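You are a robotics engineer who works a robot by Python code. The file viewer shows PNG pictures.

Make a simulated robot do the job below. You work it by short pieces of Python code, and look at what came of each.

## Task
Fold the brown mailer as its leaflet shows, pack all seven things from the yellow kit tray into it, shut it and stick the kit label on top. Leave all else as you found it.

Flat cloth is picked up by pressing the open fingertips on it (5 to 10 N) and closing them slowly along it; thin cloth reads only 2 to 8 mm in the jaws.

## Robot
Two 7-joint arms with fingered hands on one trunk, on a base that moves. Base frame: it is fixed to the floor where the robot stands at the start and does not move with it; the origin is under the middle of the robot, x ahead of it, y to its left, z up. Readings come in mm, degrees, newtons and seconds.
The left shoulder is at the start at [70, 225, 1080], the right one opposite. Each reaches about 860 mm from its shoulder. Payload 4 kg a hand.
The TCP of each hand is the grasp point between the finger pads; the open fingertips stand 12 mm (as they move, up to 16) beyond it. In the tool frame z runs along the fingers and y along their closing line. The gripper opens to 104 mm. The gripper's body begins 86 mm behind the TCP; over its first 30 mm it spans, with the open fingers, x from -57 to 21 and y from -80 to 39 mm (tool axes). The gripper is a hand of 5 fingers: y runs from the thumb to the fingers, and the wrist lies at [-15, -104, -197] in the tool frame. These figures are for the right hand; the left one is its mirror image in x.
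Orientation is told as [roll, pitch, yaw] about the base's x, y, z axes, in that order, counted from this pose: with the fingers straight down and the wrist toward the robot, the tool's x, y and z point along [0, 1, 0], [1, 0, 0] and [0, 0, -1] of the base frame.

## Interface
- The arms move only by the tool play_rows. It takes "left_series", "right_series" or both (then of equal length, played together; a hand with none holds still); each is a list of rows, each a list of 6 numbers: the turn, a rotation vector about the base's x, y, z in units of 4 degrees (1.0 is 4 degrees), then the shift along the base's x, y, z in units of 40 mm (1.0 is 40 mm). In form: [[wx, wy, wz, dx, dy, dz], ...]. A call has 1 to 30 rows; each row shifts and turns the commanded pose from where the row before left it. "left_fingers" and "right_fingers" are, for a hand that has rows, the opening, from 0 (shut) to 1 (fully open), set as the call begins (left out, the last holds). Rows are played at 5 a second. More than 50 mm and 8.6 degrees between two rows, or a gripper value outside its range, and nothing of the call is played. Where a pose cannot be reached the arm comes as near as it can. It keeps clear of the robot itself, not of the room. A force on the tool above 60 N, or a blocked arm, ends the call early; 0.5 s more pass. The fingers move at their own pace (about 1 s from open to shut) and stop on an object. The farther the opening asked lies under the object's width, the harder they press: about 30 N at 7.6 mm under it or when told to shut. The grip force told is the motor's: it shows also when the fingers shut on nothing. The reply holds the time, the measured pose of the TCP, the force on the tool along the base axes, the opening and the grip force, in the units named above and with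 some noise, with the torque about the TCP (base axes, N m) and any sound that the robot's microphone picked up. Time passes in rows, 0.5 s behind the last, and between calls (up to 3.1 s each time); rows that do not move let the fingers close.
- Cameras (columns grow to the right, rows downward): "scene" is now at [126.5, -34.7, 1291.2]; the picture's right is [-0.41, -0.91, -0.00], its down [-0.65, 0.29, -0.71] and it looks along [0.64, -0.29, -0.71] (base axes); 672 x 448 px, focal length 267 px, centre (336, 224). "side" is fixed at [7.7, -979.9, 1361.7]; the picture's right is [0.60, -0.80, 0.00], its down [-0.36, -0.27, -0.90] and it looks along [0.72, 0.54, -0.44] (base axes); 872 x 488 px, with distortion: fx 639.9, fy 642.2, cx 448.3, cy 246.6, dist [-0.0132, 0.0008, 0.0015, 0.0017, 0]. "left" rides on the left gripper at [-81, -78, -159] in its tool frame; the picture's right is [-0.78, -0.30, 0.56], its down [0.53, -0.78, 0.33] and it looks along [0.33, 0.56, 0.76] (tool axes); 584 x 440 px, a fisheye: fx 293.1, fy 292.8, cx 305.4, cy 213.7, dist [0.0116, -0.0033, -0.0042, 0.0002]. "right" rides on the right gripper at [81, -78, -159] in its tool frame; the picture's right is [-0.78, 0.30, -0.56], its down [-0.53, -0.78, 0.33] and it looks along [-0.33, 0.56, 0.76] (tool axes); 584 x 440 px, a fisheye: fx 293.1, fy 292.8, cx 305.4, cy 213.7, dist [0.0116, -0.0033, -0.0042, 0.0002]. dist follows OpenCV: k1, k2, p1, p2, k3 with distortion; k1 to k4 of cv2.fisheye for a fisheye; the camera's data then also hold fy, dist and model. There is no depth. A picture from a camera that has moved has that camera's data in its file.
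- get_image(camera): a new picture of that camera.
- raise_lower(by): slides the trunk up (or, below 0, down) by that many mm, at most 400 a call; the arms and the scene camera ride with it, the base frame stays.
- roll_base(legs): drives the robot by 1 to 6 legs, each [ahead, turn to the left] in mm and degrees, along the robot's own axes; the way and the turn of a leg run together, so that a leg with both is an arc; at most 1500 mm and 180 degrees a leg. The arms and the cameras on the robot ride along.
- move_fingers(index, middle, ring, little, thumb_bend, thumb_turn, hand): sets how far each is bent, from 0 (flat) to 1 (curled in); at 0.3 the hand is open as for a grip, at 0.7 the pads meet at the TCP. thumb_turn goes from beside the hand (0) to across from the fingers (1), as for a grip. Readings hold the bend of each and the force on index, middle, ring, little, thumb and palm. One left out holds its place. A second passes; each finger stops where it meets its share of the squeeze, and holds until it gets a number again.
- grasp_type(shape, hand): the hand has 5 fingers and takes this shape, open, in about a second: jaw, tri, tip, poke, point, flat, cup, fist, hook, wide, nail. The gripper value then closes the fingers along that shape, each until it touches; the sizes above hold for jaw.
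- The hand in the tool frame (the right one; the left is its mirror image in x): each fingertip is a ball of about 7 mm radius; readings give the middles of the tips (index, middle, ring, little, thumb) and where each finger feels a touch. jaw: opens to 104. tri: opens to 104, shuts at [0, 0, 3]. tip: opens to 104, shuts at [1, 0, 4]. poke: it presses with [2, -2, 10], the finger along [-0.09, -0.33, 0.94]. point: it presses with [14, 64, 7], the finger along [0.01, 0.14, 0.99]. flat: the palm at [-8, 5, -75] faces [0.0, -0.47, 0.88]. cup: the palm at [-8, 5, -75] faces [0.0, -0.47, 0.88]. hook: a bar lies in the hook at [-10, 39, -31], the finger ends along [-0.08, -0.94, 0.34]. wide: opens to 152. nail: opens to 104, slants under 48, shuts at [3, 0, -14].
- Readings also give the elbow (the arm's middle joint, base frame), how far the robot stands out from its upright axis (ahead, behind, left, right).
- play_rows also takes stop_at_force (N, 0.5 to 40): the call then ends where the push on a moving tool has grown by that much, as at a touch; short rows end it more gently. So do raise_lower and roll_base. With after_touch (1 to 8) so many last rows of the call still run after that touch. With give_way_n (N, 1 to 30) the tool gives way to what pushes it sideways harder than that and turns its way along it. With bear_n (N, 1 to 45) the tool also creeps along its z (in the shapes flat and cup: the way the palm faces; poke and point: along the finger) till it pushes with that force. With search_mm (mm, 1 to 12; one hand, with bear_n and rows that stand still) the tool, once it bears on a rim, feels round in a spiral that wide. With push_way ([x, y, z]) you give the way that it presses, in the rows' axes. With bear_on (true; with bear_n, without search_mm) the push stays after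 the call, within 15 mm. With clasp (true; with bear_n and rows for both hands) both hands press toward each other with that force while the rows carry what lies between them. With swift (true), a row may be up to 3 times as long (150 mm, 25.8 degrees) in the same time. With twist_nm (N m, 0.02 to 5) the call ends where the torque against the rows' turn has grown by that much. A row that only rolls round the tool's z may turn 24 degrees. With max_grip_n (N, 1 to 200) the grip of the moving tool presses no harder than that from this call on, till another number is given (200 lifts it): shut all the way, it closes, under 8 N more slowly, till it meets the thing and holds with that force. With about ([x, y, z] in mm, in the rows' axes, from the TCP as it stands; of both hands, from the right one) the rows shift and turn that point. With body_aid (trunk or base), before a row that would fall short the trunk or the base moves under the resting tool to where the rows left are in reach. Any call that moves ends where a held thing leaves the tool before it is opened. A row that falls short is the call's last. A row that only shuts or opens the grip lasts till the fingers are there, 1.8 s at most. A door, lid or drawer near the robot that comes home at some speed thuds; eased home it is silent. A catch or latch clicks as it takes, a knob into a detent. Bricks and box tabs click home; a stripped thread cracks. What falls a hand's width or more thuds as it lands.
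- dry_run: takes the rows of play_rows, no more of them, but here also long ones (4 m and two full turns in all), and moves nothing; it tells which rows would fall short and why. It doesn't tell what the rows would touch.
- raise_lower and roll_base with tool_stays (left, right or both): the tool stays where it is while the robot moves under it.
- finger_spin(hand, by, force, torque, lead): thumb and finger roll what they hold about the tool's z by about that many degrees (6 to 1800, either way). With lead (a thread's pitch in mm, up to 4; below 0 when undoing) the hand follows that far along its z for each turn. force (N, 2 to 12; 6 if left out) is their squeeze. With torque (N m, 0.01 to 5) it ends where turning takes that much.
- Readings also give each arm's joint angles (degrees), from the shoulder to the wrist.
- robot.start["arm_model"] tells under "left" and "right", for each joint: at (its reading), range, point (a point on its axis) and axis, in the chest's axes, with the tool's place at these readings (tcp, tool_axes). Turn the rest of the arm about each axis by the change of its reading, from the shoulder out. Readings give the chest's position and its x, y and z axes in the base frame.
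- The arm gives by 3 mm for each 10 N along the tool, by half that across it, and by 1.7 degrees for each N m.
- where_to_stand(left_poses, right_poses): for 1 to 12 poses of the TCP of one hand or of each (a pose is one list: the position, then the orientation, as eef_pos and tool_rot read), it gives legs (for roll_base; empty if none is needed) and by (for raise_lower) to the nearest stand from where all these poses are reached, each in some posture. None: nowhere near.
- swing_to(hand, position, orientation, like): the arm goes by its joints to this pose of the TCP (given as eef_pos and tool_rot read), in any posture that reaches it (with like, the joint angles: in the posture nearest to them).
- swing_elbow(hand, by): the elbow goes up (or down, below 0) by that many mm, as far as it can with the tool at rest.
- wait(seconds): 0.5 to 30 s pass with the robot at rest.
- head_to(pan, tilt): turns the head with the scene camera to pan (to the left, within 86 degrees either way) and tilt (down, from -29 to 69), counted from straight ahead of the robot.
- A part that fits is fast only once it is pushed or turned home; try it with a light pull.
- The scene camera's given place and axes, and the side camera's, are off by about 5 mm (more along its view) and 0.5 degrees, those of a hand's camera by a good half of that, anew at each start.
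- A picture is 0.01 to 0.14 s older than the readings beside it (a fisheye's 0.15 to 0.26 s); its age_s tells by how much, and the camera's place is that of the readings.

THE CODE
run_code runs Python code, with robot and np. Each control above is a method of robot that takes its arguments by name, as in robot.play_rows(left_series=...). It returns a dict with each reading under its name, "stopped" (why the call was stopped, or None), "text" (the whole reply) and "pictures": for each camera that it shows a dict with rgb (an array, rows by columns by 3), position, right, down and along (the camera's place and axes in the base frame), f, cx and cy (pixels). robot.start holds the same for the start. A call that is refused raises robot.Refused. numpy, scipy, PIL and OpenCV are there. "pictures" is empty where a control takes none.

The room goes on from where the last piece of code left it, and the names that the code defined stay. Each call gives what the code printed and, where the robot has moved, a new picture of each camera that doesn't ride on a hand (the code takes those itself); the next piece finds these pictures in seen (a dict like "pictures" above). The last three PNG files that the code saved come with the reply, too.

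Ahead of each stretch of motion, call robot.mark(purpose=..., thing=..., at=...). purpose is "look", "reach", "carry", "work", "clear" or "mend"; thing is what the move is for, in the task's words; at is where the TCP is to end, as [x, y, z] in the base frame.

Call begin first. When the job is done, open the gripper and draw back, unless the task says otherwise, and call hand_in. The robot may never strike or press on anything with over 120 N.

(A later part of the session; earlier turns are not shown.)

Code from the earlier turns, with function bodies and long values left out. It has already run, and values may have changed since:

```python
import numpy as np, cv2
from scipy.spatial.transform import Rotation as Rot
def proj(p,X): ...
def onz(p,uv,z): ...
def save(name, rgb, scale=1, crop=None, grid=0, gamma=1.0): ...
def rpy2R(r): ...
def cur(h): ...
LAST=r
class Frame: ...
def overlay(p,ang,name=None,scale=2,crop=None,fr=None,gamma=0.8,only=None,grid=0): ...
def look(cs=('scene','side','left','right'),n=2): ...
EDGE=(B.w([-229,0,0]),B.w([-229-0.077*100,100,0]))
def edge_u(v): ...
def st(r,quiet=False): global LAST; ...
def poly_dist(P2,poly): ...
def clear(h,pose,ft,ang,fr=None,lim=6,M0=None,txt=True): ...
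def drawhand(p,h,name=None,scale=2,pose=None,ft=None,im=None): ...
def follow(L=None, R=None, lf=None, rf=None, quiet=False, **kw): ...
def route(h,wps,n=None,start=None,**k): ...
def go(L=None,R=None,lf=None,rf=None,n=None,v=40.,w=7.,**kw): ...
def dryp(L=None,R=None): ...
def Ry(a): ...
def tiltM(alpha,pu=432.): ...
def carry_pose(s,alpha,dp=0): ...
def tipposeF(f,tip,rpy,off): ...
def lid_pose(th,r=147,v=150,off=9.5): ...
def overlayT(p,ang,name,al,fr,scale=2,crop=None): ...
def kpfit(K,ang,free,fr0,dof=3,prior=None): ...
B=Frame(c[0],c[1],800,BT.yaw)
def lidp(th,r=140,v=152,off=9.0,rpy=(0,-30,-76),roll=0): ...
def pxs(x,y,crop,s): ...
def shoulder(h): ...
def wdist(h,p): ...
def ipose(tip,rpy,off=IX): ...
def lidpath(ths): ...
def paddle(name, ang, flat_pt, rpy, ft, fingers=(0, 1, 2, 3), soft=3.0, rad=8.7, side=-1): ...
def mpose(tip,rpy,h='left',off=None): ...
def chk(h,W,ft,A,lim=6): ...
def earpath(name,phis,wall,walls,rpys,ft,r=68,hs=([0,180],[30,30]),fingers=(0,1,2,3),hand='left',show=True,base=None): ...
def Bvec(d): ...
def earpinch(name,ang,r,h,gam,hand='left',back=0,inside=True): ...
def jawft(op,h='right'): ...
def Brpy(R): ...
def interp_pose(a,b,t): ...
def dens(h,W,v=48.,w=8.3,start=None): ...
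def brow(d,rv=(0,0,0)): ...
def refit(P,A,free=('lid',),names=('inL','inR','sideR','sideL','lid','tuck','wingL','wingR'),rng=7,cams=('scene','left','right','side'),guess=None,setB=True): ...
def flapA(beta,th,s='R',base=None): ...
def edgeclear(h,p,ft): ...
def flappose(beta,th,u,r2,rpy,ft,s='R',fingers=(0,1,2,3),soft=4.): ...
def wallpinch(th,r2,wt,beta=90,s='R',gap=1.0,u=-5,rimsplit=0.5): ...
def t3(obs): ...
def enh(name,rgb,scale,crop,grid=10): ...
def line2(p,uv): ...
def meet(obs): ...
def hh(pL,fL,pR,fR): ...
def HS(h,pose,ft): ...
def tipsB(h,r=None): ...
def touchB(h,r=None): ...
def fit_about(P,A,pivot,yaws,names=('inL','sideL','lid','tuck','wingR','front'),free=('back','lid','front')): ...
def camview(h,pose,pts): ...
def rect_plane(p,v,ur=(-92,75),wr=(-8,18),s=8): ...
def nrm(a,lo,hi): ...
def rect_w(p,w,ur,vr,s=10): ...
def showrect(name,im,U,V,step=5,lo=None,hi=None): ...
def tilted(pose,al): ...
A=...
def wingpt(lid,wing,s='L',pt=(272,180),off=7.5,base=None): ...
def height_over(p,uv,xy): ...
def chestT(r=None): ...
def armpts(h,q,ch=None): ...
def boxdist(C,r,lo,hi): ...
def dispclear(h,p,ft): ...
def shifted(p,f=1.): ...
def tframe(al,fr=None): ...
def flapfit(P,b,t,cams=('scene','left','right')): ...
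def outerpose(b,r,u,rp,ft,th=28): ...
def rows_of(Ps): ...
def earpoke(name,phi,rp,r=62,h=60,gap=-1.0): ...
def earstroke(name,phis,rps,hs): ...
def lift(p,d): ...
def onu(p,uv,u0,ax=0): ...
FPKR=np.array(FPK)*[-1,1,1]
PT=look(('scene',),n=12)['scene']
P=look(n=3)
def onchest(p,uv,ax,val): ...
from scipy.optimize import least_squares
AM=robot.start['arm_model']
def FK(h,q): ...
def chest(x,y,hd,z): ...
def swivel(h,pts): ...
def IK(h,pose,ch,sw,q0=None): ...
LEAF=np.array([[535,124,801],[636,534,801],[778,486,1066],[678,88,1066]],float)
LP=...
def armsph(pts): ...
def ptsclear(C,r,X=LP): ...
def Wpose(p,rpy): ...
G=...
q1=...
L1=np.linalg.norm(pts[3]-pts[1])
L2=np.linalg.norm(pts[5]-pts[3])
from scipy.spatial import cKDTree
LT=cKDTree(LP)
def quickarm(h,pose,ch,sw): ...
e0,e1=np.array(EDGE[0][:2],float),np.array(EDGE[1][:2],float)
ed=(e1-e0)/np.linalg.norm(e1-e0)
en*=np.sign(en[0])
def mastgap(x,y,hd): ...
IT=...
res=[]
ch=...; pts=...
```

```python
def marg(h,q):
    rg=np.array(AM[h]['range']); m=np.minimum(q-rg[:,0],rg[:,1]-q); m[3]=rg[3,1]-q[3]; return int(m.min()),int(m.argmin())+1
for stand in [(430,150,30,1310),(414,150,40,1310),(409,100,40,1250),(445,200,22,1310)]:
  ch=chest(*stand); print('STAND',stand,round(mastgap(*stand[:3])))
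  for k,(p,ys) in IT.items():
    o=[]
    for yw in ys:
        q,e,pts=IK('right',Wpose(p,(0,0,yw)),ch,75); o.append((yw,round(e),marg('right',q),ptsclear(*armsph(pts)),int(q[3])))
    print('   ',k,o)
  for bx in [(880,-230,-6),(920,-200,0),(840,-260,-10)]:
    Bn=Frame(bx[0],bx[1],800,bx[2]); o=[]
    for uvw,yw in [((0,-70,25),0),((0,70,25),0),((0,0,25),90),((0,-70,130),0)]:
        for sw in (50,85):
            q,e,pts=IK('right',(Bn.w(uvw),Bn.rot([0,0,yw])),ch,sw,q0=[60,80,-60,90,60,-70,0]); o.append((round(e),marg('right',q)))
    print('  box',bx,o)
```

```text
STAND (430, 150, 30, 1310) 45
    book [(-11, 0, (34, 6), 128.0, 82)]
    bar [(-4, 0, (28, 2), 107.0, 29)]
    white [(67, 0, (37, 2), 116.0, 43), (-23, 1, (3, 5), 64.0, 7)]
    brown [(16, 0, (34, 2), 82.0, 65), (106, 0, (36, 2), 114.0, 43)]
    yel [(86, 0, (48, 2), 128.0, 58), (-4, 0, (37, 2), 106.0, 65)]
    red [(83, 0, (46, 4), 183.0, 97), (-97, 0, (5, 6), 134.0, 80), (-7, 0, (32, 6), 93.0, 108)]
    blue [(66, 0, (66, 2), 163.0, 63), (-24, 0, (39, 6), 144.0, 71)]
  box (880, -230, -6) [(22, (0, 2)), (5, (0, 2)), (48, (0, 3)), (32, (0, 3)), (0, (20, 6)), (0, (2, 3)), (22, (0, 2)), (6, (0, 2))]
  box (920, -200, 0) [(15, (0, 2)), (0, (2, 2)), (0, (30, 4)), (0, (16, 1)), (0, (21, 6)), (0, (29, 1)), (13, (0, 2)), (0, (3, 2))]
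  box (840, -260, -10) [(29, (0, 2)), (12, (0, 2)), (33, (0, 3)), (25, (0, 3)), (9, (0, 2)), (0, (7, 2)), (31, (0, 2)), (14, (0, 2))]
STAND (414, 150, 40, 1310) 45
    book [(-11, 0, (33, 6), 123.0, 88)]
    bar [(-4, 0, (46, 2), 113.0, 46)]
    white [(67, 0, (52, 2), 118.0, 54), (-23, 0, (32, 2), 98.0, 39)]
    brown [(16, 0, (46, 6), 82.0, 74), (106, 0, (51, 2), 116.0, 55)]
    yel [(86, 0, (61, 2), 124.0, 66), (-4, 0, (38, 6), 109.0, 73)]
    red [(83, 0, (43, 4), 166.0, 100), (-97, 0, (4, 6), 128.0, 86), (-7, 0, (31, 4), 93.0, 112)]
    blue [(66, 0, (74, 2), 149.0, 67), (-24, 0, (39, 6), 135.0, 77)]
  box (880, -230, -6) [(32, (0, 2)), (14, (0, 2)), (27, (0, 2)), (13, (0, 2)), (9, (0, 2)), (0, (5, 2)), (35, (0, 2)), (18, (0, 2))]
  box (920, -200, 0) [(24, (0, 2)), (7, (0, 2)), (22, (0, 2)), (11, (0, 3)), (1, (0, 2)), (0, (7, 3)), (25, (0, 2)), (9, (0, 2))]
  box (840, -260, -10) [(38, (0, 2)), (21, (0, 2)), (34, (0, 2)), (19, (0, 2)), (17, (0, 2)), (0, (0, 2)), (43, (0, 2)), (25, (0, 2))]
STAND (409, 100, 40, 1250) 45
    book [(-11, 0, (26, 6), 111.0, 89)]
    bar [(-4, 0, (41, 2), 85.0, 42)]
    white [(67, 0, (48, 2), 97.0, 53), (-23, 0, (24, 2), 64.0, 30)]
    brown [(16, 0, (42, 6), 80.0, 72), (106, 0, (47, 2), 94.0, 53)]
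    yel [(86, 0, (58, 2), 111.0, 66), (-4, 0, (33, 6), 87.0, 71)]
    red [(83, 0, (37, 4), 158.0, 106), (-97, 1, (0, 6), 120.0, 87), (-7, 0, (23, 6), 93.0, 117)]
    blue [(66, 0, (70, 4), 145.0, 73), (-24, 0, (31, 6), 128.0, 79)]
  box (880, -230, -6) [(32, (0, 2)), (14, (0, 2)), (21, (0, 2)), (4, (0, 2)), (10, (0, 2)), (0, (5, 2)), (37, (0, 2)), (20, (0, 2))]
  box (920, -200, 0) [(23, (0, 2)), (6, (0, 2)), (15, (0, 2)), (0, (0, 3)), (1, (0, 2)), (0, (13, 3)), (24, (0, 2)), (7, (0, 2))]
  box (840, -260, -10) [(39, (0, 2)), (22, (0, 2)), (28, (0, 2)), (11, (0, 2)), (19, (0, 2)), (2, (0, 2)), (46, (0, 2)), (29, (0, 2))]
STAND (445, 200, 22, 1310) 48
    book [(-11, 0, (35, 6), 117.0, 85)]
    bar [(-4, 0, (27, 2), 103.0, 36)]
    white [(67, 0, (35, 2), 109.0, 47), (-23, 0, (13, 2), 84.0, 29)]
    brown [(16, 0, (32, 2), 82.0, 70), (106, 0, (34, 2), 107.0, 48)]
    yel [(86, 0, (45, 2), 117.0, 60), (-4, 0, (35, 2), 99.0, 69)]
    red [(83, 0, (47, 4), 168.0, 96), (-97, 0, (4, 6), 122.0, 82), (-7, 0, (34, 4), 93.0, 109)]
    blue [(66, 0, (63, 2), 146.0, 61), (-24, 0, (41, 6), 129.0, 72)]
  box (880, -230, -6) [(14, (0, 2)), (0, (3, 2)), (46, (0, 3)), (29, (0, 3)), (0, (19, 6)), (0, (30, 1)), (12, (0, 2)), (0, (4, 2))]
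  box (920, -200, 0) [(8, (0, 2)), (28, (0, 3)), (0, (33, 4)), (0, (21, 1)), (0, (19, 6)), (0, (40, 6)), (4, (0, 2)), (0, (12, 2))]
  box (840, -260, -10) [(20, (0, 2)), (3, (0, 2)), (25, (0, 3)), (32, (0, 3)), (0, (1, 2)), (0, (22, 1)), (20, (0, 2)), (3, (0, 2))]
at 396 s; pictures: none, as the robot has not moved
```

```python
def IK(h,pose,ch,sw,q0=None):
    c,Rc=ch; p=Rc.T@(pose[0]-c); R=Rc.T@pose[1]; rg=np.array(AM[h]['range']); best=None
    def res(q):
        a,b,pts=FK(h,q); return np.r_[a-p,Rot.from_matrix(b@R.T).as_rotvec()*200,((swivel(h,pts)-sw+180)%360-180)*0.5]
    for g in ([q0] if q0 is not None else [])+[[40,35,-40,80,60,-60,20],[-10,50,40,90,60,-60,0],[70,30,-90,70,90,-70,0],[-20,50,40,90,0,-50,80],[30,40,-20,70,130,-60,-80],[30,40,-20,70,-60,50,100]]:
        s=least_squares(res,np.clip(g,rg[:,0]+1,rg[:,1]-1),bounds=(rg[:,0],rg[:,1]),max_nfev=40)
        if best is None or s.cost<best.cost: best=s
        if s.cost<0.5: break
    pts=FK(h,best.x)[2]; return best.x,np.sqrt(2*best.cost),c+pts@Rc.T
for stand in [(430,150,30,1330),(445,200,22,1340)]:
  ch=chest(*stand); print('STAND',stand,round(mastgap(*stand[:3])))
  for k,(p,ys) in IT.items():
    for yw in ys[:2]:
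        q,e,pts=IK('right',Wpose(p,(0,0,yw)),ch,75); print('   ',k,yw,round(e),q.round().astype(int).tolist(),ptsclear(*armsph(pts)))
  for bx in [(880,-230,-6),(760,-330,-20),(700,-400,-20)]:
    Bn=Frame(bx[0],bx[1],800,bx[2]); print('  box',bx)
    for uvw,yw in [((0,-70,25),0),((0,70,25),0),((0,0,25),90),((0,0,25),-90),((0,0,130),0)]:
        o=[]
        for sw in (20,45,75):
            q,e,pts=IK('right',(Bn.w(uvw),Bn.rot([0,0,yw])),ch,sw); o.append((round(e),q.round().astype(int).tolist()))
        print('      ',uvw,yw,o)
```

```text
STAND (430, 150, 30, 1330) 45
    book -11 0 [47, 27, -83, 79, 16, -78, 107] 129.0
    bar -4 0 [58, 0, -80, 18, 29, -47, 79] 111.0
    white 67 0 [56, 11, -78, 37, 77, -30, -18] 123.0
    white -23 8 [56, -17, -35, 7, 161, 60, -84] 69.0
    brown 16 0 [53, 10, -89, 62, 19, -63, 89] 82.0
    brown 106 0 [56, 10, -79, 38, 103, -45, -69] 121.0
    yel 86 0 [51, 23, -75, 54, 86, -36, -41] 135.0
    yel -4 0 [53, 13, -87, 61, 20, -71, 101] 114.0
    red 83 0 [10, 51, -39, 94, 71, -40, -38] 193.0
    red -97 4 [41, 28, -70, 76, 45, -111, 172] 130.0
    blue 66 0 [38, 42, -55, 59, 85, -37, -41] 171.0
    blue -24 0 [44, 33, -70, 68, 18, -72, 101] 152.0
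  box (880, -230, -6)
       (0, -70, 25) 0 [(0, [-14, 3, 77, 97, 39, -68, -43]), (0, [-31, 9, 62, 97, 48, -54, -27]), (0, [-49, 22, 46, 97, 52, -37, -7])]
       (0, 70, 25) 0 [(0, [-20, -8, 55, 113, 24, -59, -21]), (0, [-35, 6, 40, 113, 24, -51, 3]), (0, [-49, 26, 26, 113, 16, -42, 37])]
       (0, 0, 25) 90 [(0, [-9, 21, 67, 76, 49, -110, -114]), (0, [-23, 29, 52, 76, 71, -96, -106]), (0, [-38, 41, 37, 76, 94, -77, -104])]
       (0, 0, 25) -90 [(0, [-15, 6, 40, 104, -23, -94, 86]), (0, [-25, 22, 26, 104, -6, -99, 106]), (0, [-34, 44, 11, 104, 16, -97, 130])]
       (0, 0, 130) 0 [(0, [-17, 0, 71, 122, 34, -82, -24]), (0, [-36, 9, 60, 122, 40, -68, -6]), (0, [-58, 24, 50, 122, 41, -50, 18])]
  box (760, -330, -20)
       (0, -70, 25) 0 [(0, [-16, 1, 102, 91, 45, -72, -54]), (0, [-33, 0, 84, 91, 56, -58, -41]), (0, [-53, 6, 63, 91, 68, -38, -28])]
       (0, 70, 25) 0 [(0, [-14, -16, 86, 111, 35, -65, -39]), (0, [-33, -11, 66, 111, 37, -52, -19]), (0, [-53, 3, 46, 111, 32, -37, 11])]
       (0, 0, 25) 90 [(0, [-17, 19, 91, 72, 46, -114, -124]), (0, [-31, 20, 75, 72, 69, -101, -115]), (0, [-48, 27, 57, 72, 93, -83, -112])]
       (0, 0, 25) -90 [(0, [-16, -4, 66, 106, -22, -86, 75]), (0, [-33, 6, 51, 106, -8, -92, 95]), (0, [-49, 23, 36, 106, 10, -91, 120])]
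       (0, 0, 130) 0 [(0, [-16, -4, 98, 118, 41, -86, -36]), (0, [-37, -4, 82, 118, 50, -70, -20]), (0, [-61, 3, 65, 118, 55, -49, -2])]
  box (700, -400, -20)
       (0, -70, 25) 0 [(0, [-21, 10, 111, 75, 50, -75, -66]), (0, [-36, 7, 93, 75, 66, -62, -57]), (0, [-53, 9, 71, 75, 86, -44, -51])]
       (0, 70, 25) 0 [(0, [-12, -9, 102, 102, 43, -73, -54]), (0, [-31, -10, 82, 102, 52, -58, -39]), (0, [-53, -2, 60, 102, 57, -38, -20])]
       (0, 0, 25) 90 [(0, [-22, 27, 101, 55, 41, -114, -138]), (0, [-35, 26, 84, 55, 66, -105, -130]), (0, [-49, 30, 64, 55, 92, -91, -128])]
       (0, 0, 25) -90 [(0, [-15, -3, 83, 101, -18, -77, 61]), (0, [-33, 1, 66, 101, -6, -81, 80]), (0, [-52, 14, 49, 101, 8, -80, 104])]
       (0, 0, 130) 0 [(0, [-20, 2, 110, 105, 48, -89, -47]), (0, [-38, -2, 94, 105, 61, -73, -35]), (0, [-61, 1, 75, 105, 73, -50, -24])]
STAND (445, 200, 22, 1340) 48
    book -11 0 [46, 25, -86, 80, 14, -76, 105] 127.0
    bar -4 0 [57, -2, -83, 23, 27, -47, 79] 113.0
    white 67 0 [55, 8, -81, 39, 79, -30, -21] 123.0
    white -23 2 [54, -21, -41, 7, 162, 59, -85] 67.0
    brown 16 0 [52, 8, -93, 65, 18, -61, 88] 82.0
    brown 106 0 [55, 7, -82, 40, 103, -46, -71] 120.0
    yel 86 0 [51, 19, -79, 54, 89, -36, -46] 128.0
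    yel -4 0 [52, 10, -90, 63, 18, -70, 100] 112.0
    red 83 0 [15, 50, -45, 91, 75, -41, -47] 183.0
    red -97 1 [45, 27, -80, 77, 48, -107, 172] 130.0
    blue 66 0 [42, 37, -60, 55, 90, -38, -49] 158.0
    blue -24 0 [45, 30, -74, 67, 17, -69, 99] 141.0
  box (880, -230, -6)
       (0, -70, 25) 0 [(0, [-13, 9, 71, 89, 41, -66, -46]), (0, [-28, 17, 56, 89, 51, -53, -32]), (0, [-45, 30, 40, 89, 59, -35, -14])]
       (0, 70, 25) 0 [(0, [-18, -3, 51, 107, 28, -59, -25]), (0, [-32, 11, 37, 107, 28, -50, -3]), (0, [-44, 32, 22, 107, 22, -39, 30])]
       (0, 0, 25) 90 [(0, [-3, 26, 59, 67, 48, -108, -119]), (0, [-15, 35, 43, 67, 70, -96, -112]), (0, [-27, 48, 26, 67, 95, -79, -109])]
       (0, 0, 25) -90 [(0, [-12, 9, 36, 99, -23, -90, 83]), (0, [-21, 25, 21, 99, -6, -95, 102]), (0, [-27, 47, 4, 99, 15, -93, 125])]
       (0, 0, 130) 0 [(0, [-15, 6, 66, 115, 35, -80, -27]), (0, [-34, 16, 55, 115, 43, -67, -10]), (1, [125, 147, -135, 115, 46, -47, 14])]
  box (760, -330, -20)
       (0, -70, 25) 0 [(0, [-16, 8, 93, 83, 45, -70, -56]), (0, [-32, 10, 77, 83, 58, -56, -44]), (0, [-50, 17, 58, 83, 73, -38, -32])]
       (0, 70, 25) 0 [(0, [-15, -9, 78, 105, 36, -64, -40]), (0, [-33, -2, 61, 105, 40, -51, -21]), (0, [-51, 13, 43, 105, 37, -36, 7])]
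       (0, 0, 25) 90 [(0, [-13, 27, 82, 62, 45, -111, -127]), (0, [-27, 30, 67, 62, 68, -100, -120]), (0, [138, 142, -131, 62, 94, -84, -118])]
       (0, 0, 25) -90 [(0, [-15, 2, 61, 100, -22, -83, 74]), (0, [-30, 13, 46, 100, -7, -88, 93]), (0, [-44, 31, 31, 100, 10, -88, 117])]
       (0, 0, 130) 0 [(0, [-17, 2, 90, 111, 42, -84, -37]), (0, [-37, 5, 76, 111, 51, -68, -22]), (0, [-59, 14, 62, 111, 58, -47, -5])]
  box (700, -400, -20)
       (0, -70, 25) 0 [(0, [-21, 18, 103, 65, 50, -71, -68]), (0, [-35, 17, 86, 65, -112, 60, 120]), (0, [-50, 21, 65, 65, -89, 43, 123])]
       (0, 70, 25) 0 [(0, [-14, -2, 93, 96, 44, -71, -54]), (0, [-32, -1, 75, 96, 54, -56, -40]), (0, [-52, 8, 55, 96, 62, -37, -24])]
       (0, 0, 25) 90 [(0, [-19, 38, 93, 39, 39, -108, -143]), (0, [-29, 38, 75, 39, 64, -101, -137]), (0, [140, 137, -126, 39, 93, -91, -135])]
       (0, 0, 25) -90 [(0, [-14, 3, 76, 94, -17, -74, 60]), (0, [-31, 10, 61, 94, -5, -78, 79]), (0, [-48, 23, 44, 94, 10, -77, 103])]
       (0, 0, 130) 0 [(0, [-20, 9, 101, 98, 48, -86, -49]), (0, [-38, 8, 87, 98, 61, -71, -37]), (0, [-60, 12, 70, 98, 75, -49, -27])]
at 396 s; pictures: none, as the robot has not moved
```

```python
B0=Frame(B.o[0],B.o[1],800,B.yaw); pl=cur('left'); loc=B0.l(pl[0]); Rl=B0.R.T@pl[1]
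tgt=np.array([680,-450,-15.]); src=np.array([B.o[0],B.o[1],B.yaw])
n=14; s=(1-np.cos(np.pi*np.arange(n+1)/n))/2
Ps=[]
for t in s:
    v=src+(tgt-src)*t; F=Frame(v[0],v[1],800,v[2]); Ps.append((F.w(loc+[0,0,1.5*min(1,t*10)]),F.R@Rl))
print(dryp(L=Ps[1:]), [wdist('left',p) for p in Ps[::3]])
robot.mark(purpose='carry',thing='brown mailer',at=Ps[-1][0].round().tolist())
r=robot.play_rows(left_series=[brow([0,0,0.3])]+rows_of(Ps),left_fingers=0.0,max_grip_n=24)
B.set(*tgt[:2],800,tgt[2]); st(r)
print(touchB('left'),LAST['left_elbow'])
```

```text
every row is in reach [np.float64(542.0), np.float64(524.0), np.float64(490.0), np.float64(472.0), np.float64(474.0)]
t 399.2
   L [1.6, 135.1, 40.2] [-0.3, 13.8, -90.3] F [0.9, -0.7, 2.2] open 7.3 ff [13.2, 6.4, 2.0, 0.1, 20.4, 0.0]
   R [-154.4, -247.4, 190.2] [2.1, -1.5, -18.3] F [0.3, -0.3, -0.3] open 0.1 ff [0.0, 0.0, 0.0, 0.0, 0.0, 0.0]
[[-5.1, 129.4, 33.7], [13.2, 130.1, 34.9], [29.0, 131.9, 38.9], None, [0.7, 140.1, 40.6]] [545.6, -73.2, 1190.4]
at 399 s; pictures: scene, side
```

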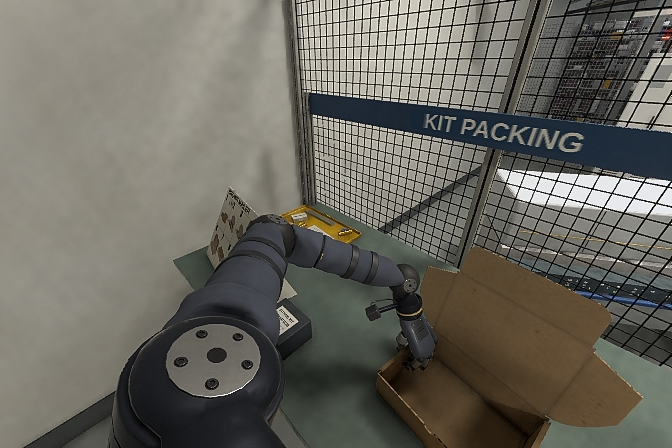

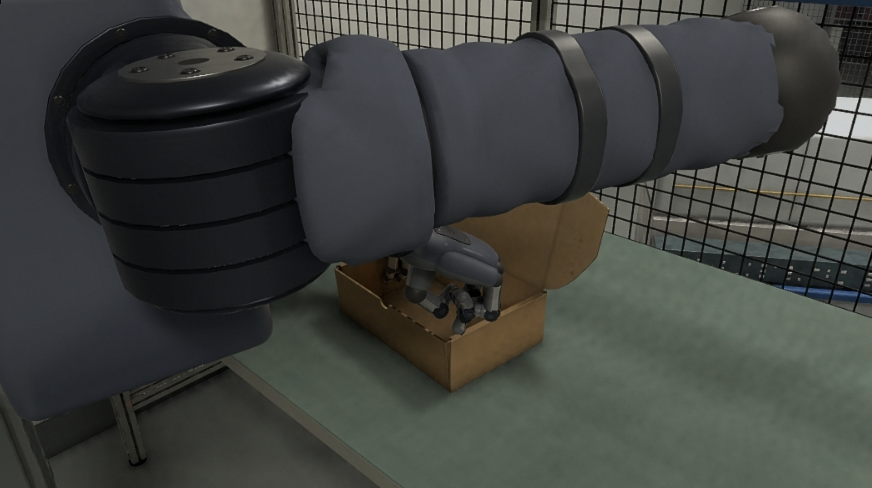

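```python
def swv(h): return round(swivel(h,FK(h,LAST[h+'_joint angles'])[2]))
print(swv('left'),swv('right'),LAST['left_joint angles'])
def cpose(p,rpy,ch=None):
    c,Rc=ch or chestT(); return (c+Rc@np.array(p,float),Rc@rpy2R(rpy))
TL=cpose((470,190,-135),(0,-8,-25)); TR=cpose((490,-280,-135),(0,-8,0))
for h,p in (('left',TL),('right',TR)):
    for sw in (60,90):
        q,e,pts=IK(h,p,chestT(),sw); print(h,p[0].round(),sw,round(e),q.round(),(chestT()[1].T@(pts[3]-chestT()[0])).round(),wdist(h,p))
pl=cur('left')
Ls=[lift(pl,[0,0,d]) for d in (0.5,1,4,14,32,55)]
Ls+=route('left',[lift(pl,[-20,-15,150]),TL],start=Ls[-1])
Rs=route('right',[TR],n=len(Ls))
print(len(Ls),dryp(Ls,Rs))
print([clear('left',p,jawft(0.35,'left'),A) for p in Ls[3::2]])
print([clear('right',p,FPKR,A) for p in Rs[::3]])
```

```text
101 102 [65.6, 63.6, -93.3, 90.9, 101.7, -54.7, -68.5]
left [ 683. -458. 1126.] 60 0 [ 49.  56. -32. 133.  61. -85.  34.] [ 229.  492. -114.] 294.0
left [ 683. -458. 1126.] 90 0 [102.  69. -93. 133.  68. -59.  47.] [202. 527.  26.] 294.0
right [ 553. -910. 1126.] 60 0 [ 42.  60. -23. 131.  51. -92.  46.] [ 198. -508. -113.] 301.0
right [ 553. -910. 1126.] 90 0 [106.  75. -98. 131.  59. -69.  62.] [ 168. -539.   26.] 301.0
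19 right hand would fall short: row 1, 2, 3, 4, 5, 6, 7, 8, 10 (row 1: joint 4 at its end (1 is at the shoulder); short by 7.0 mm and 0.0 degrees; another posture of the arm reaches the last pose; with body_aid the robot looks for a place from which the rows are in reach)
['', '', '', '', '', '', '', '']
['', '', '', '', '', '', '']
at 399 s; pictures: scene, side
```

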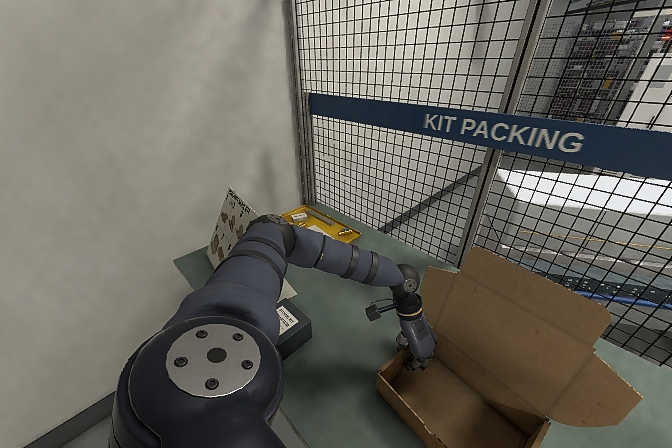

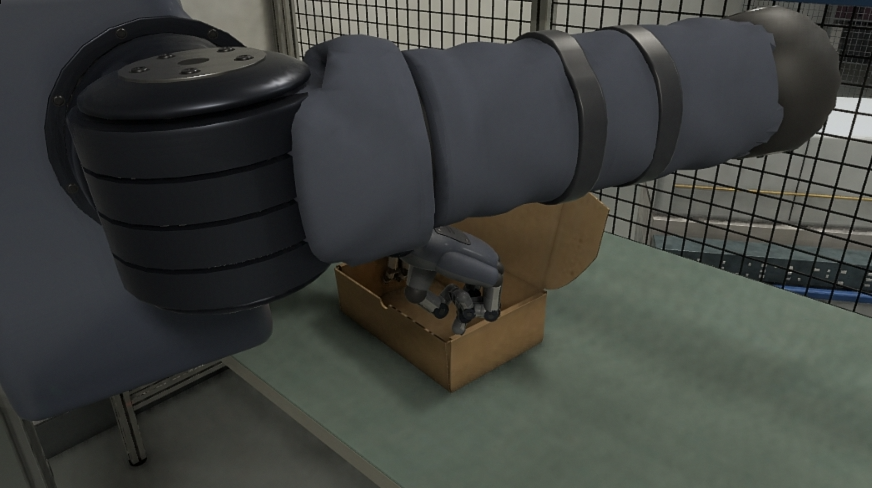

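```python
TL=cpose((500,110,-125),(0,-8,-35))
Ls=[lift(pl,[0,0,d]) for d in (0.5,1,4,14,32,55)]
Ls+=route('left',[lift(pl,[-25,-15,150]),TL],start=Ls[-1])
Rs=route('right',[cpose((420,-150,-250),(0,-4,-10)),TR],n=len(Ls))
print(len(Ls),dryp(Ls,Rs))
print([clear('left',p,jawft(0.35,'left'),A,lim=25) for p in Ls[5::2]])
print([clear('right',p,FPKR,A,lim=25) for p in Rs[::2]], [hh(a,jawft(0.35,'left'),b,FPKR)[0] for a,b in zip(Ls[::3],Rs[::3])])
stand=(416,130,35,1300); ch=chest(*stand); print(mastgap(*stand[:3]))
for k,(p,ys) in IT.items():
    for yw in ys[:2]:
        o=[]
        for sw in (50,95):
            q,e,pts=IK('right',Wpose(p,(0,-8 if k=='bar' else 0,yw)),ch,sw); o.append((round(e),q.round().astype(int).tolist(),ptsclear(*armsph(pts))))
        print('   ',k,yw,o)
for uvw,yw in [((0,-60,25),0),((0,70,25),0),((0,0,25),90),((0,0,25),-90),((0,0,130),0)]:
    o=[]
    for sw in (30,60,90):
        q,e,pts=IK('right',(B.w(uvw),B.rot([0,0,yw])),ch,sw); o.append((round(e),q.round().astype(int).tolist()))
    print('      ',uvw,yw,o)
q,e,pts=IK('left',cpose((500,110,-125),(0,-8,-35),ch),ch,100); print(pts[3].round())
```

```text
18 right hand would fall short: row 2 (row 2: joint 4 at its end (1 is at the shoulder); short by 10.0 mm and 1.0 degrees; another posture of the arm reaches the last pose; with body_aid the robot looks for a place from which the rows are in reach)
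['middle-rimL:10.3, index-rimL:10.3, middle-inL:10.3, index-inL:10.3, ring-rimL:12.7, ring-inL:12.7, thumb-sideL:17.5, thumb-rimL:17.5, index-sideL:18.3, middle-sideL:18.3, ring-sideL:20.6, middle-earBL:21.0, index-earFL:21.8, ring-earBL:21.9, little-rimL:22.0, little-inL:22.0, thumb-earBL:23.0, thumb-inL:24.5, thumb-earFL:25.0', '', '', '', '', '', '']
['', '', '', '', '', '', '', '', ''] [328.8, 352.8, 359.4, 334.6, 314.2, 272.5]
48.84546937256354
    book -11 [(0, [30, 25, -51, 83, 2, -85, 89], 87.0), (0, [62, 32, -102, 83, 31, -76, 119], 129.0)]
    bar -4 [(0, [49, 9, -53, 38, -3, -59, 81], 73.0), (0, [63, 12, -99, 38, 31, -55, 98], 114.0)]
    white 67 [(0, [48, 14, -50, 44, 54, -42, -17], 84.0), (0, [65, 19, -96, 44, 88, -26, -7], 130.0)]
    white -23 [(0, [60, -13, -51, 7, 1, -64, 96], 61.0), (0, [63, -12, -101, 7, 50, -63, 99], 61.0)]
    brown 16 [(0, [42, 11, -61, 67, 6, -70, 73], 55.0), (0, [66, 14, -105, 67, 33, -61, 99], 82.0)]
    brown 106 [(0, [48, 13, -51, 45, 77, -56, -62], 81.0), (0, [65, 18, -97, 45, 121, -39, -66], 128.0)]
    yel 86 [(0, [40, 23, -45, 59, 65, -51, -39], 90.0), (0, [62, 30, -95, 59, 101, -28, -35], 146.0)]
    yel -4 [(0, [41, 14, -58, 66, 4, -79, 86], 62.0), (0, [65, 18, -103, 66, 35, -70, 110], 116.0)]
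    red 83 [(0, [-4, 37, -7, 99, 60, -60, -44], 154.0), (0, [25, 65, -61, 99, 75, -28, -25], 192.0)]
    red -97 [(8, [40, 33, -64, 81, -133, 115, -6], 121.0), (0, [61, 36, -99, 81, -109, 99, 4], 154.0)]
    blue 66 [(0, [25, 37, -21, 65, 65, -52, -40], 131.0), (0, [49, 52, -77, 65, 98, -28, -35], 176.0)]
    blue -24 [(0, [30, 30, -37, 73, 4, -80, 85], 106.0), (0, [58, 41, -92, 73, 33, -71, 111], 161.0)]
       (0, -60, 25) 0 [(0, [-33, 12, 112, 66, 60, -75, -68]), (0, [-49, 9, 89, 66, 82, -59, -62]), (0, [-64, 13, 67, 66, 108, -42, -64])]
       (0, 70, 25) 0 [(0, [-23, -6, 106, 98, 53, -76, -55]), (0, [-45, -7, 82, 98, 67, -56, -43]), (0, [-65, 0, 60, 98, 80, -33, -33])]
       (0, 0, 25) 90 [(0, [-35, 32, 104, 42, 47, -113, -144]), (0, [-47, 32, 82, 42, 77, -103, -139]), (0, [121, 145, -119, 42, 105, -92, -139])]
       (0, 0, 25) -90 [(0, [-23, -1, 90, 100, -7, -76, 55]), (0, [-45, 3, 70, 100, 6, -76, 79]), (0, [-64, 14, 52, 100, 18, -71, 103])]
       (0, 0, 130) 0 [(0, [-33, 5, 113, 96, 59, -88, -49]), (0, [-53, 0, 93, 96, 77, -67, -40]), (6, [-66, 1, 81, 96, 87, -54, -38])]
[ 362.  675. 1378.]
at 399 s; pictures: scene, side
```

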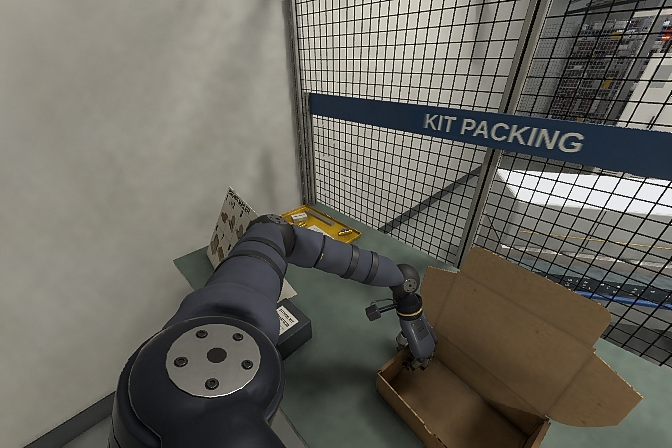

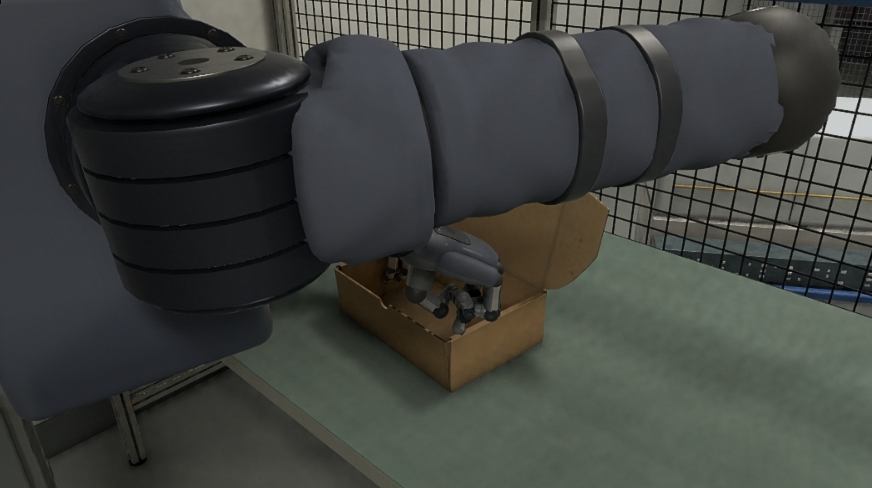

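```python
pr=cur('right'); c,Rc=chestT()
r1=(pr[0]+Rc@np.array([22,0,0]),pr[1])
Rs=[r1]+route('right',[cpose((430,-140,-250),(0,-4,-10)),TR],n=len(Ls)-1,start=r1)
d=dryp(Ls,Rs); print(d)
if 'every row' in d:
    robot.mark(purpose='clear',thing='brown mailer',at=TL[0].round().tolist())
    r=st(robot.play_rows(left_series=rows_of([pl]+Ls),right_series=rows_of([pr]+Rs),left_fingers=0.35))
    print(swv('left'),swv('right'),LAST['left_elbow'],LAST['right_elbow'],LAST['stands out'],LAST['left_joint angles'],LAST['right_joint angles'])
```

```text
every row is in reach
t 403.4
   L [25.5, -86.2, 335.3] [-0.3, -7.5, -38.2] F [-0.7, -0.5, 0.2] open 37.1 ff [0.0, 0.0, 0.1, 0.1, 0.1, 0.0]
   R [-3.6, -477.9, 325.9] [-0.3, -7.9, -3.5] F [-0.3, -0.9, 0.8] open 0.1 ff [0.0, 0.1, 0.0, 0.0, 0.0, 0.1]
85 96 [595.5, -123.8, 1269.2] [162.2, -1049.5, 1319.1] [560.0, 270.0, 549.0, 609.0] [91.3, 54.3, -80.1, 124.4, 69.6, -62.8, 40.8] [126.6, 73.5, -120.5, 131.3, 60.3, -64.0, 65.3]
at 403 s; pictures: scene, side
```

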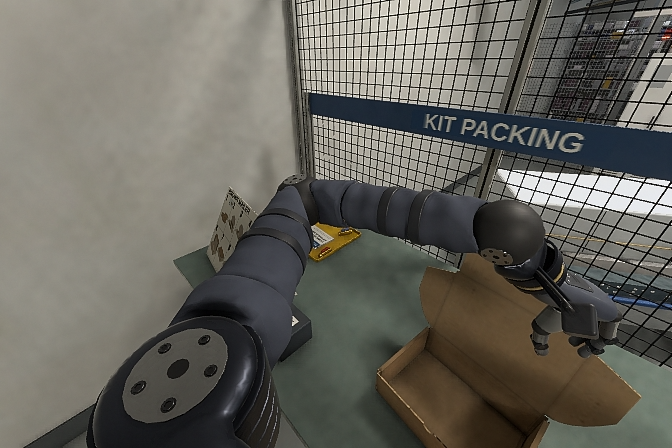

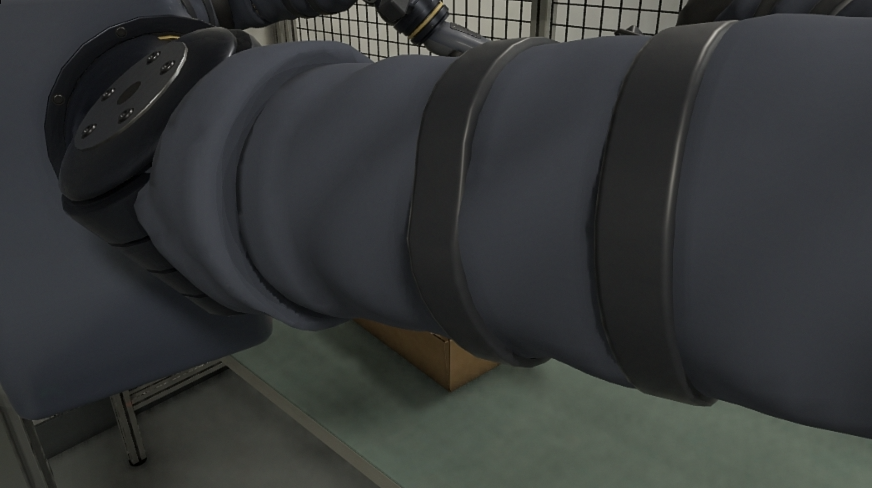

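```python
robot.mark(purpose='reach',thing='things in the yellow kit tray',at=[978,182,1164])
r=st(robot.raise_lower(by=38),True)
r=st(robot.roll_base(legs=[[0,95.2],[410,0]]),True)
print(r['stopped'],r['robot x, y, heading'],r['chest position'],r['left_eef_pos'],r['right_eef_pos'])
x,y,hd=r['robot x, y, heading']
def arc(x,y,hd,L,dt,n=10):
    out=[]
    for i in range(1,n+1):
        t=np.radians(dt*i/n); c=L*i/n*(np.sinc(t/2/np.pi)); a=np.radians(hd)+t/2; out.append((x+c*np.cos(a),y+c*np.sin(a),hd+dt*i/n))
    return out
s=least_squares(lambda v:np.r_[np.array(arc(x,y,hd,*v)[-1][:2])-[416,130],(hd+v[1]-35)*3],[270,-42]); print(s.x,[np.round(p).tolist()+[round(mastgap(*p))] for p in arc(x,y,hd,*s.x,n=5)])
```

```text
None [273.3, -86.5, 76.4] [273.7, -85.3, 1297.7] [277.1, 422.5, 1172.7] [658.4, 327.5, 1163.4]
[264.82861877 -40.73989676] [[289.0, -36.0, 68.0, 111], [312.0, 12.0, 60.0, 103], [342.0, 55.0, 52.0, 89], [377.0, 95.0, 44.0, 70], [418.0, 129.0, 36.0, 46]]
at 411 s; pictures: scene, side
```

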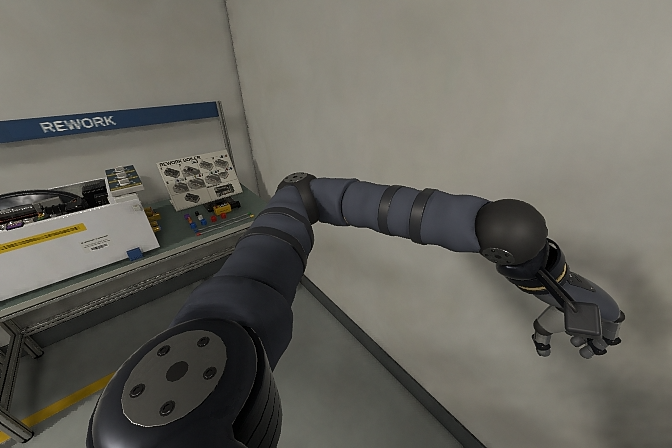

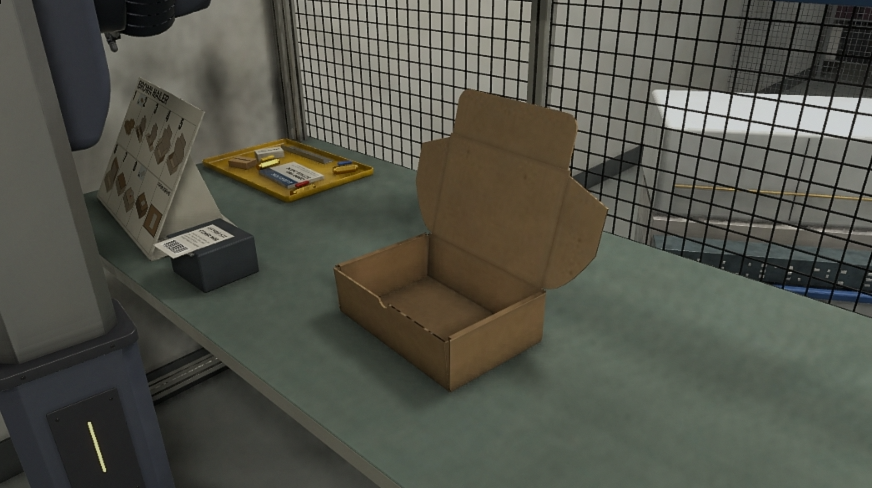

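```python
P=look(n=6); PSD=P['side']
import cv2
im=np.ascontiguousarray(P['side']['rgb'].astype(np.uint8)); im=cv2.resize(im,None,fx=2,fy=2,interpolation=cv2.INTER_CUBIC)
c,Rc=chestT()
for z in (800,950,650):
    X=[c*[1,1,0]+Rc@np.array([a,b,0])*[1,1,0]+[0,0,z] for a,b in [(-45,78),(-45,-78),(-180,-78),(-180,78)]]
    uv=np.array([np.ravel(proj(P['side'],x)[0]) for x in X]); cv2.polylines(im,[np.int32(uv*2)],True,(255,0,0) if z==800 else (0,255,0),1)
save('a.png',im,1,crop=(0,0,900,976))
save('b.png',P['right']['rgb'],2)
A=refit({'side':P['side']},A,free=('lid','back','front'),names=('front','back','lid','tuck','wingL','wingR','sideR','rimL','rimR'),rng=5,cams=('side',),setB=False)
overlay(P['side'],A,'c.png',3,crop=(310,70,630,410))
```

```text
pose [ 683.3 -449.   -12.2] {'lid': np.float64(-7.2), 'back': np.float64(82.7), 'front': np.float64(83.5)} n [7] rms 0.03
at 411 s; pictures: a.png, b.png, c.png
```

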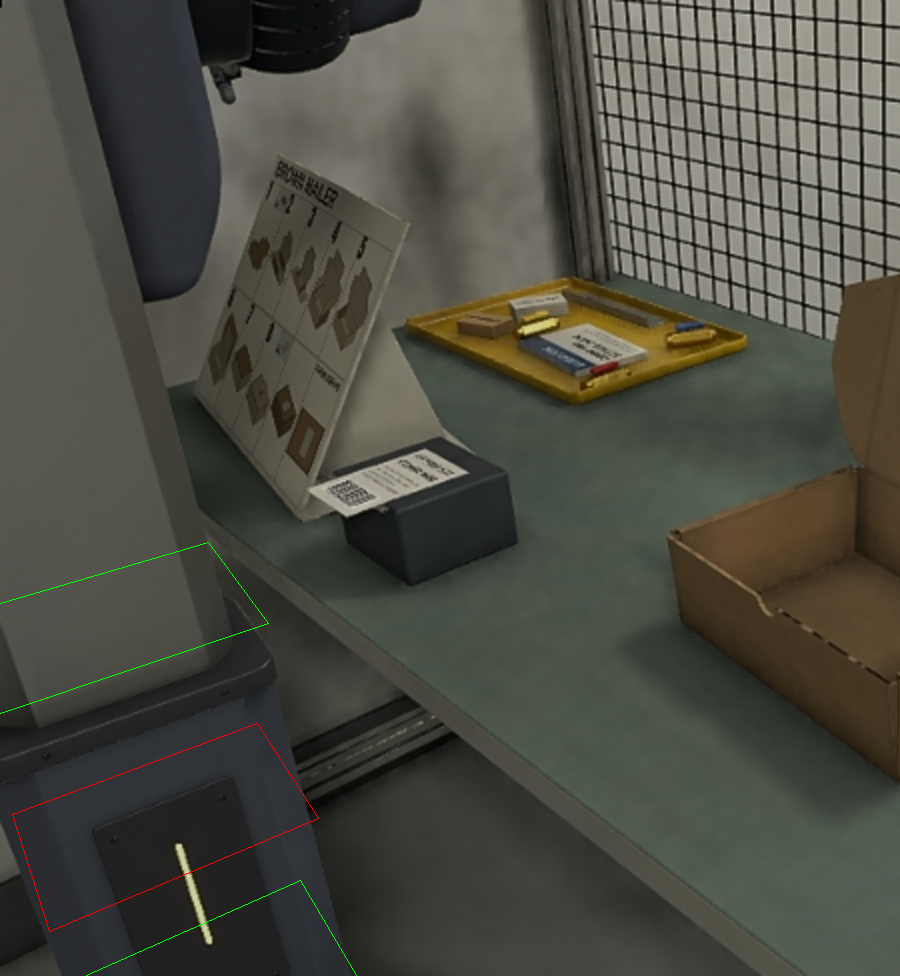

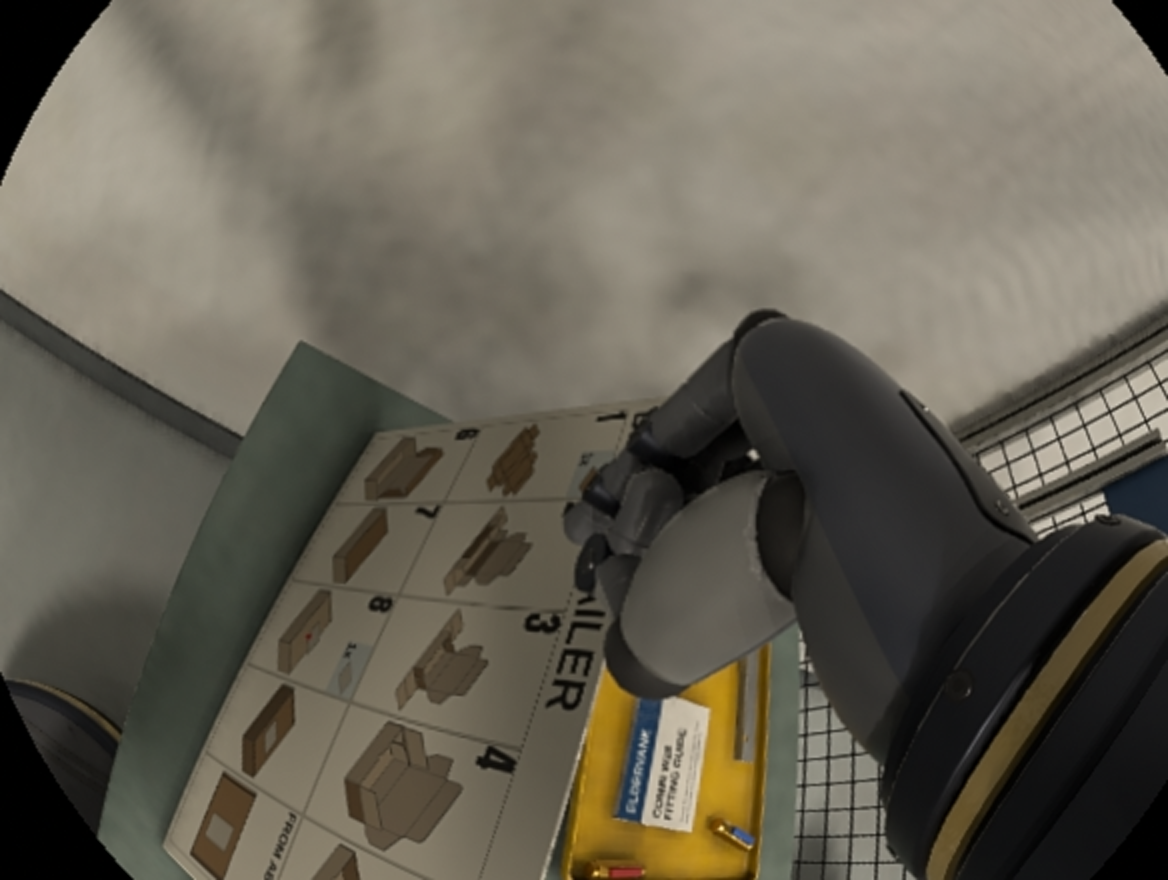

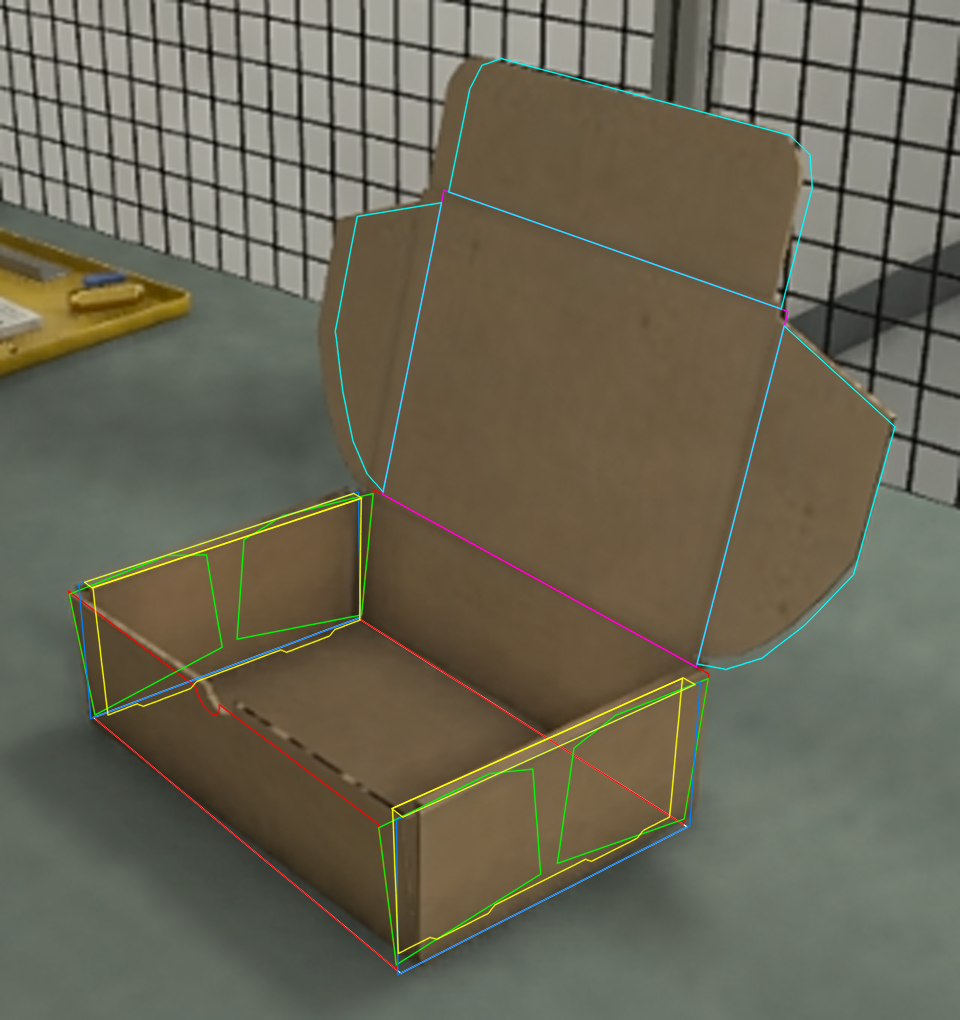

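```python
r=st(robot.roll_base(legs=[[263,-41]]),True)
print(r['stopped'],r['robot x, y, heading'],r['chest position'],r['left_eef_pos'],r['right_eef_pos'],r['left_elbow'],r['right_elbow'],mastgap(*r['robot x, y, heading']))
robot.mark(purpose='look',thing='yellow kit tray')
r=st(robot.head_to(pan=-32,tilt=55),True)
P=look(n=6)
save('a.png',P['scene']['rgb'],2)
save('b.png',P['right']['rgb'],2)
save('c.png',P['left']['rgb'],2)
```

```text
None [413.3, 128.6, 35.0] [416.4, 128.2, 1297.4] [755.5, 506.4, 1174.1] [977.8, 183.6, 1164.0] [362.5, 681.5, 1308.4] [863.7, -213.2, 1357.5] 51.37856856617286
at 416 s; pictures: scene, side, a.png, b.png, c.png
```

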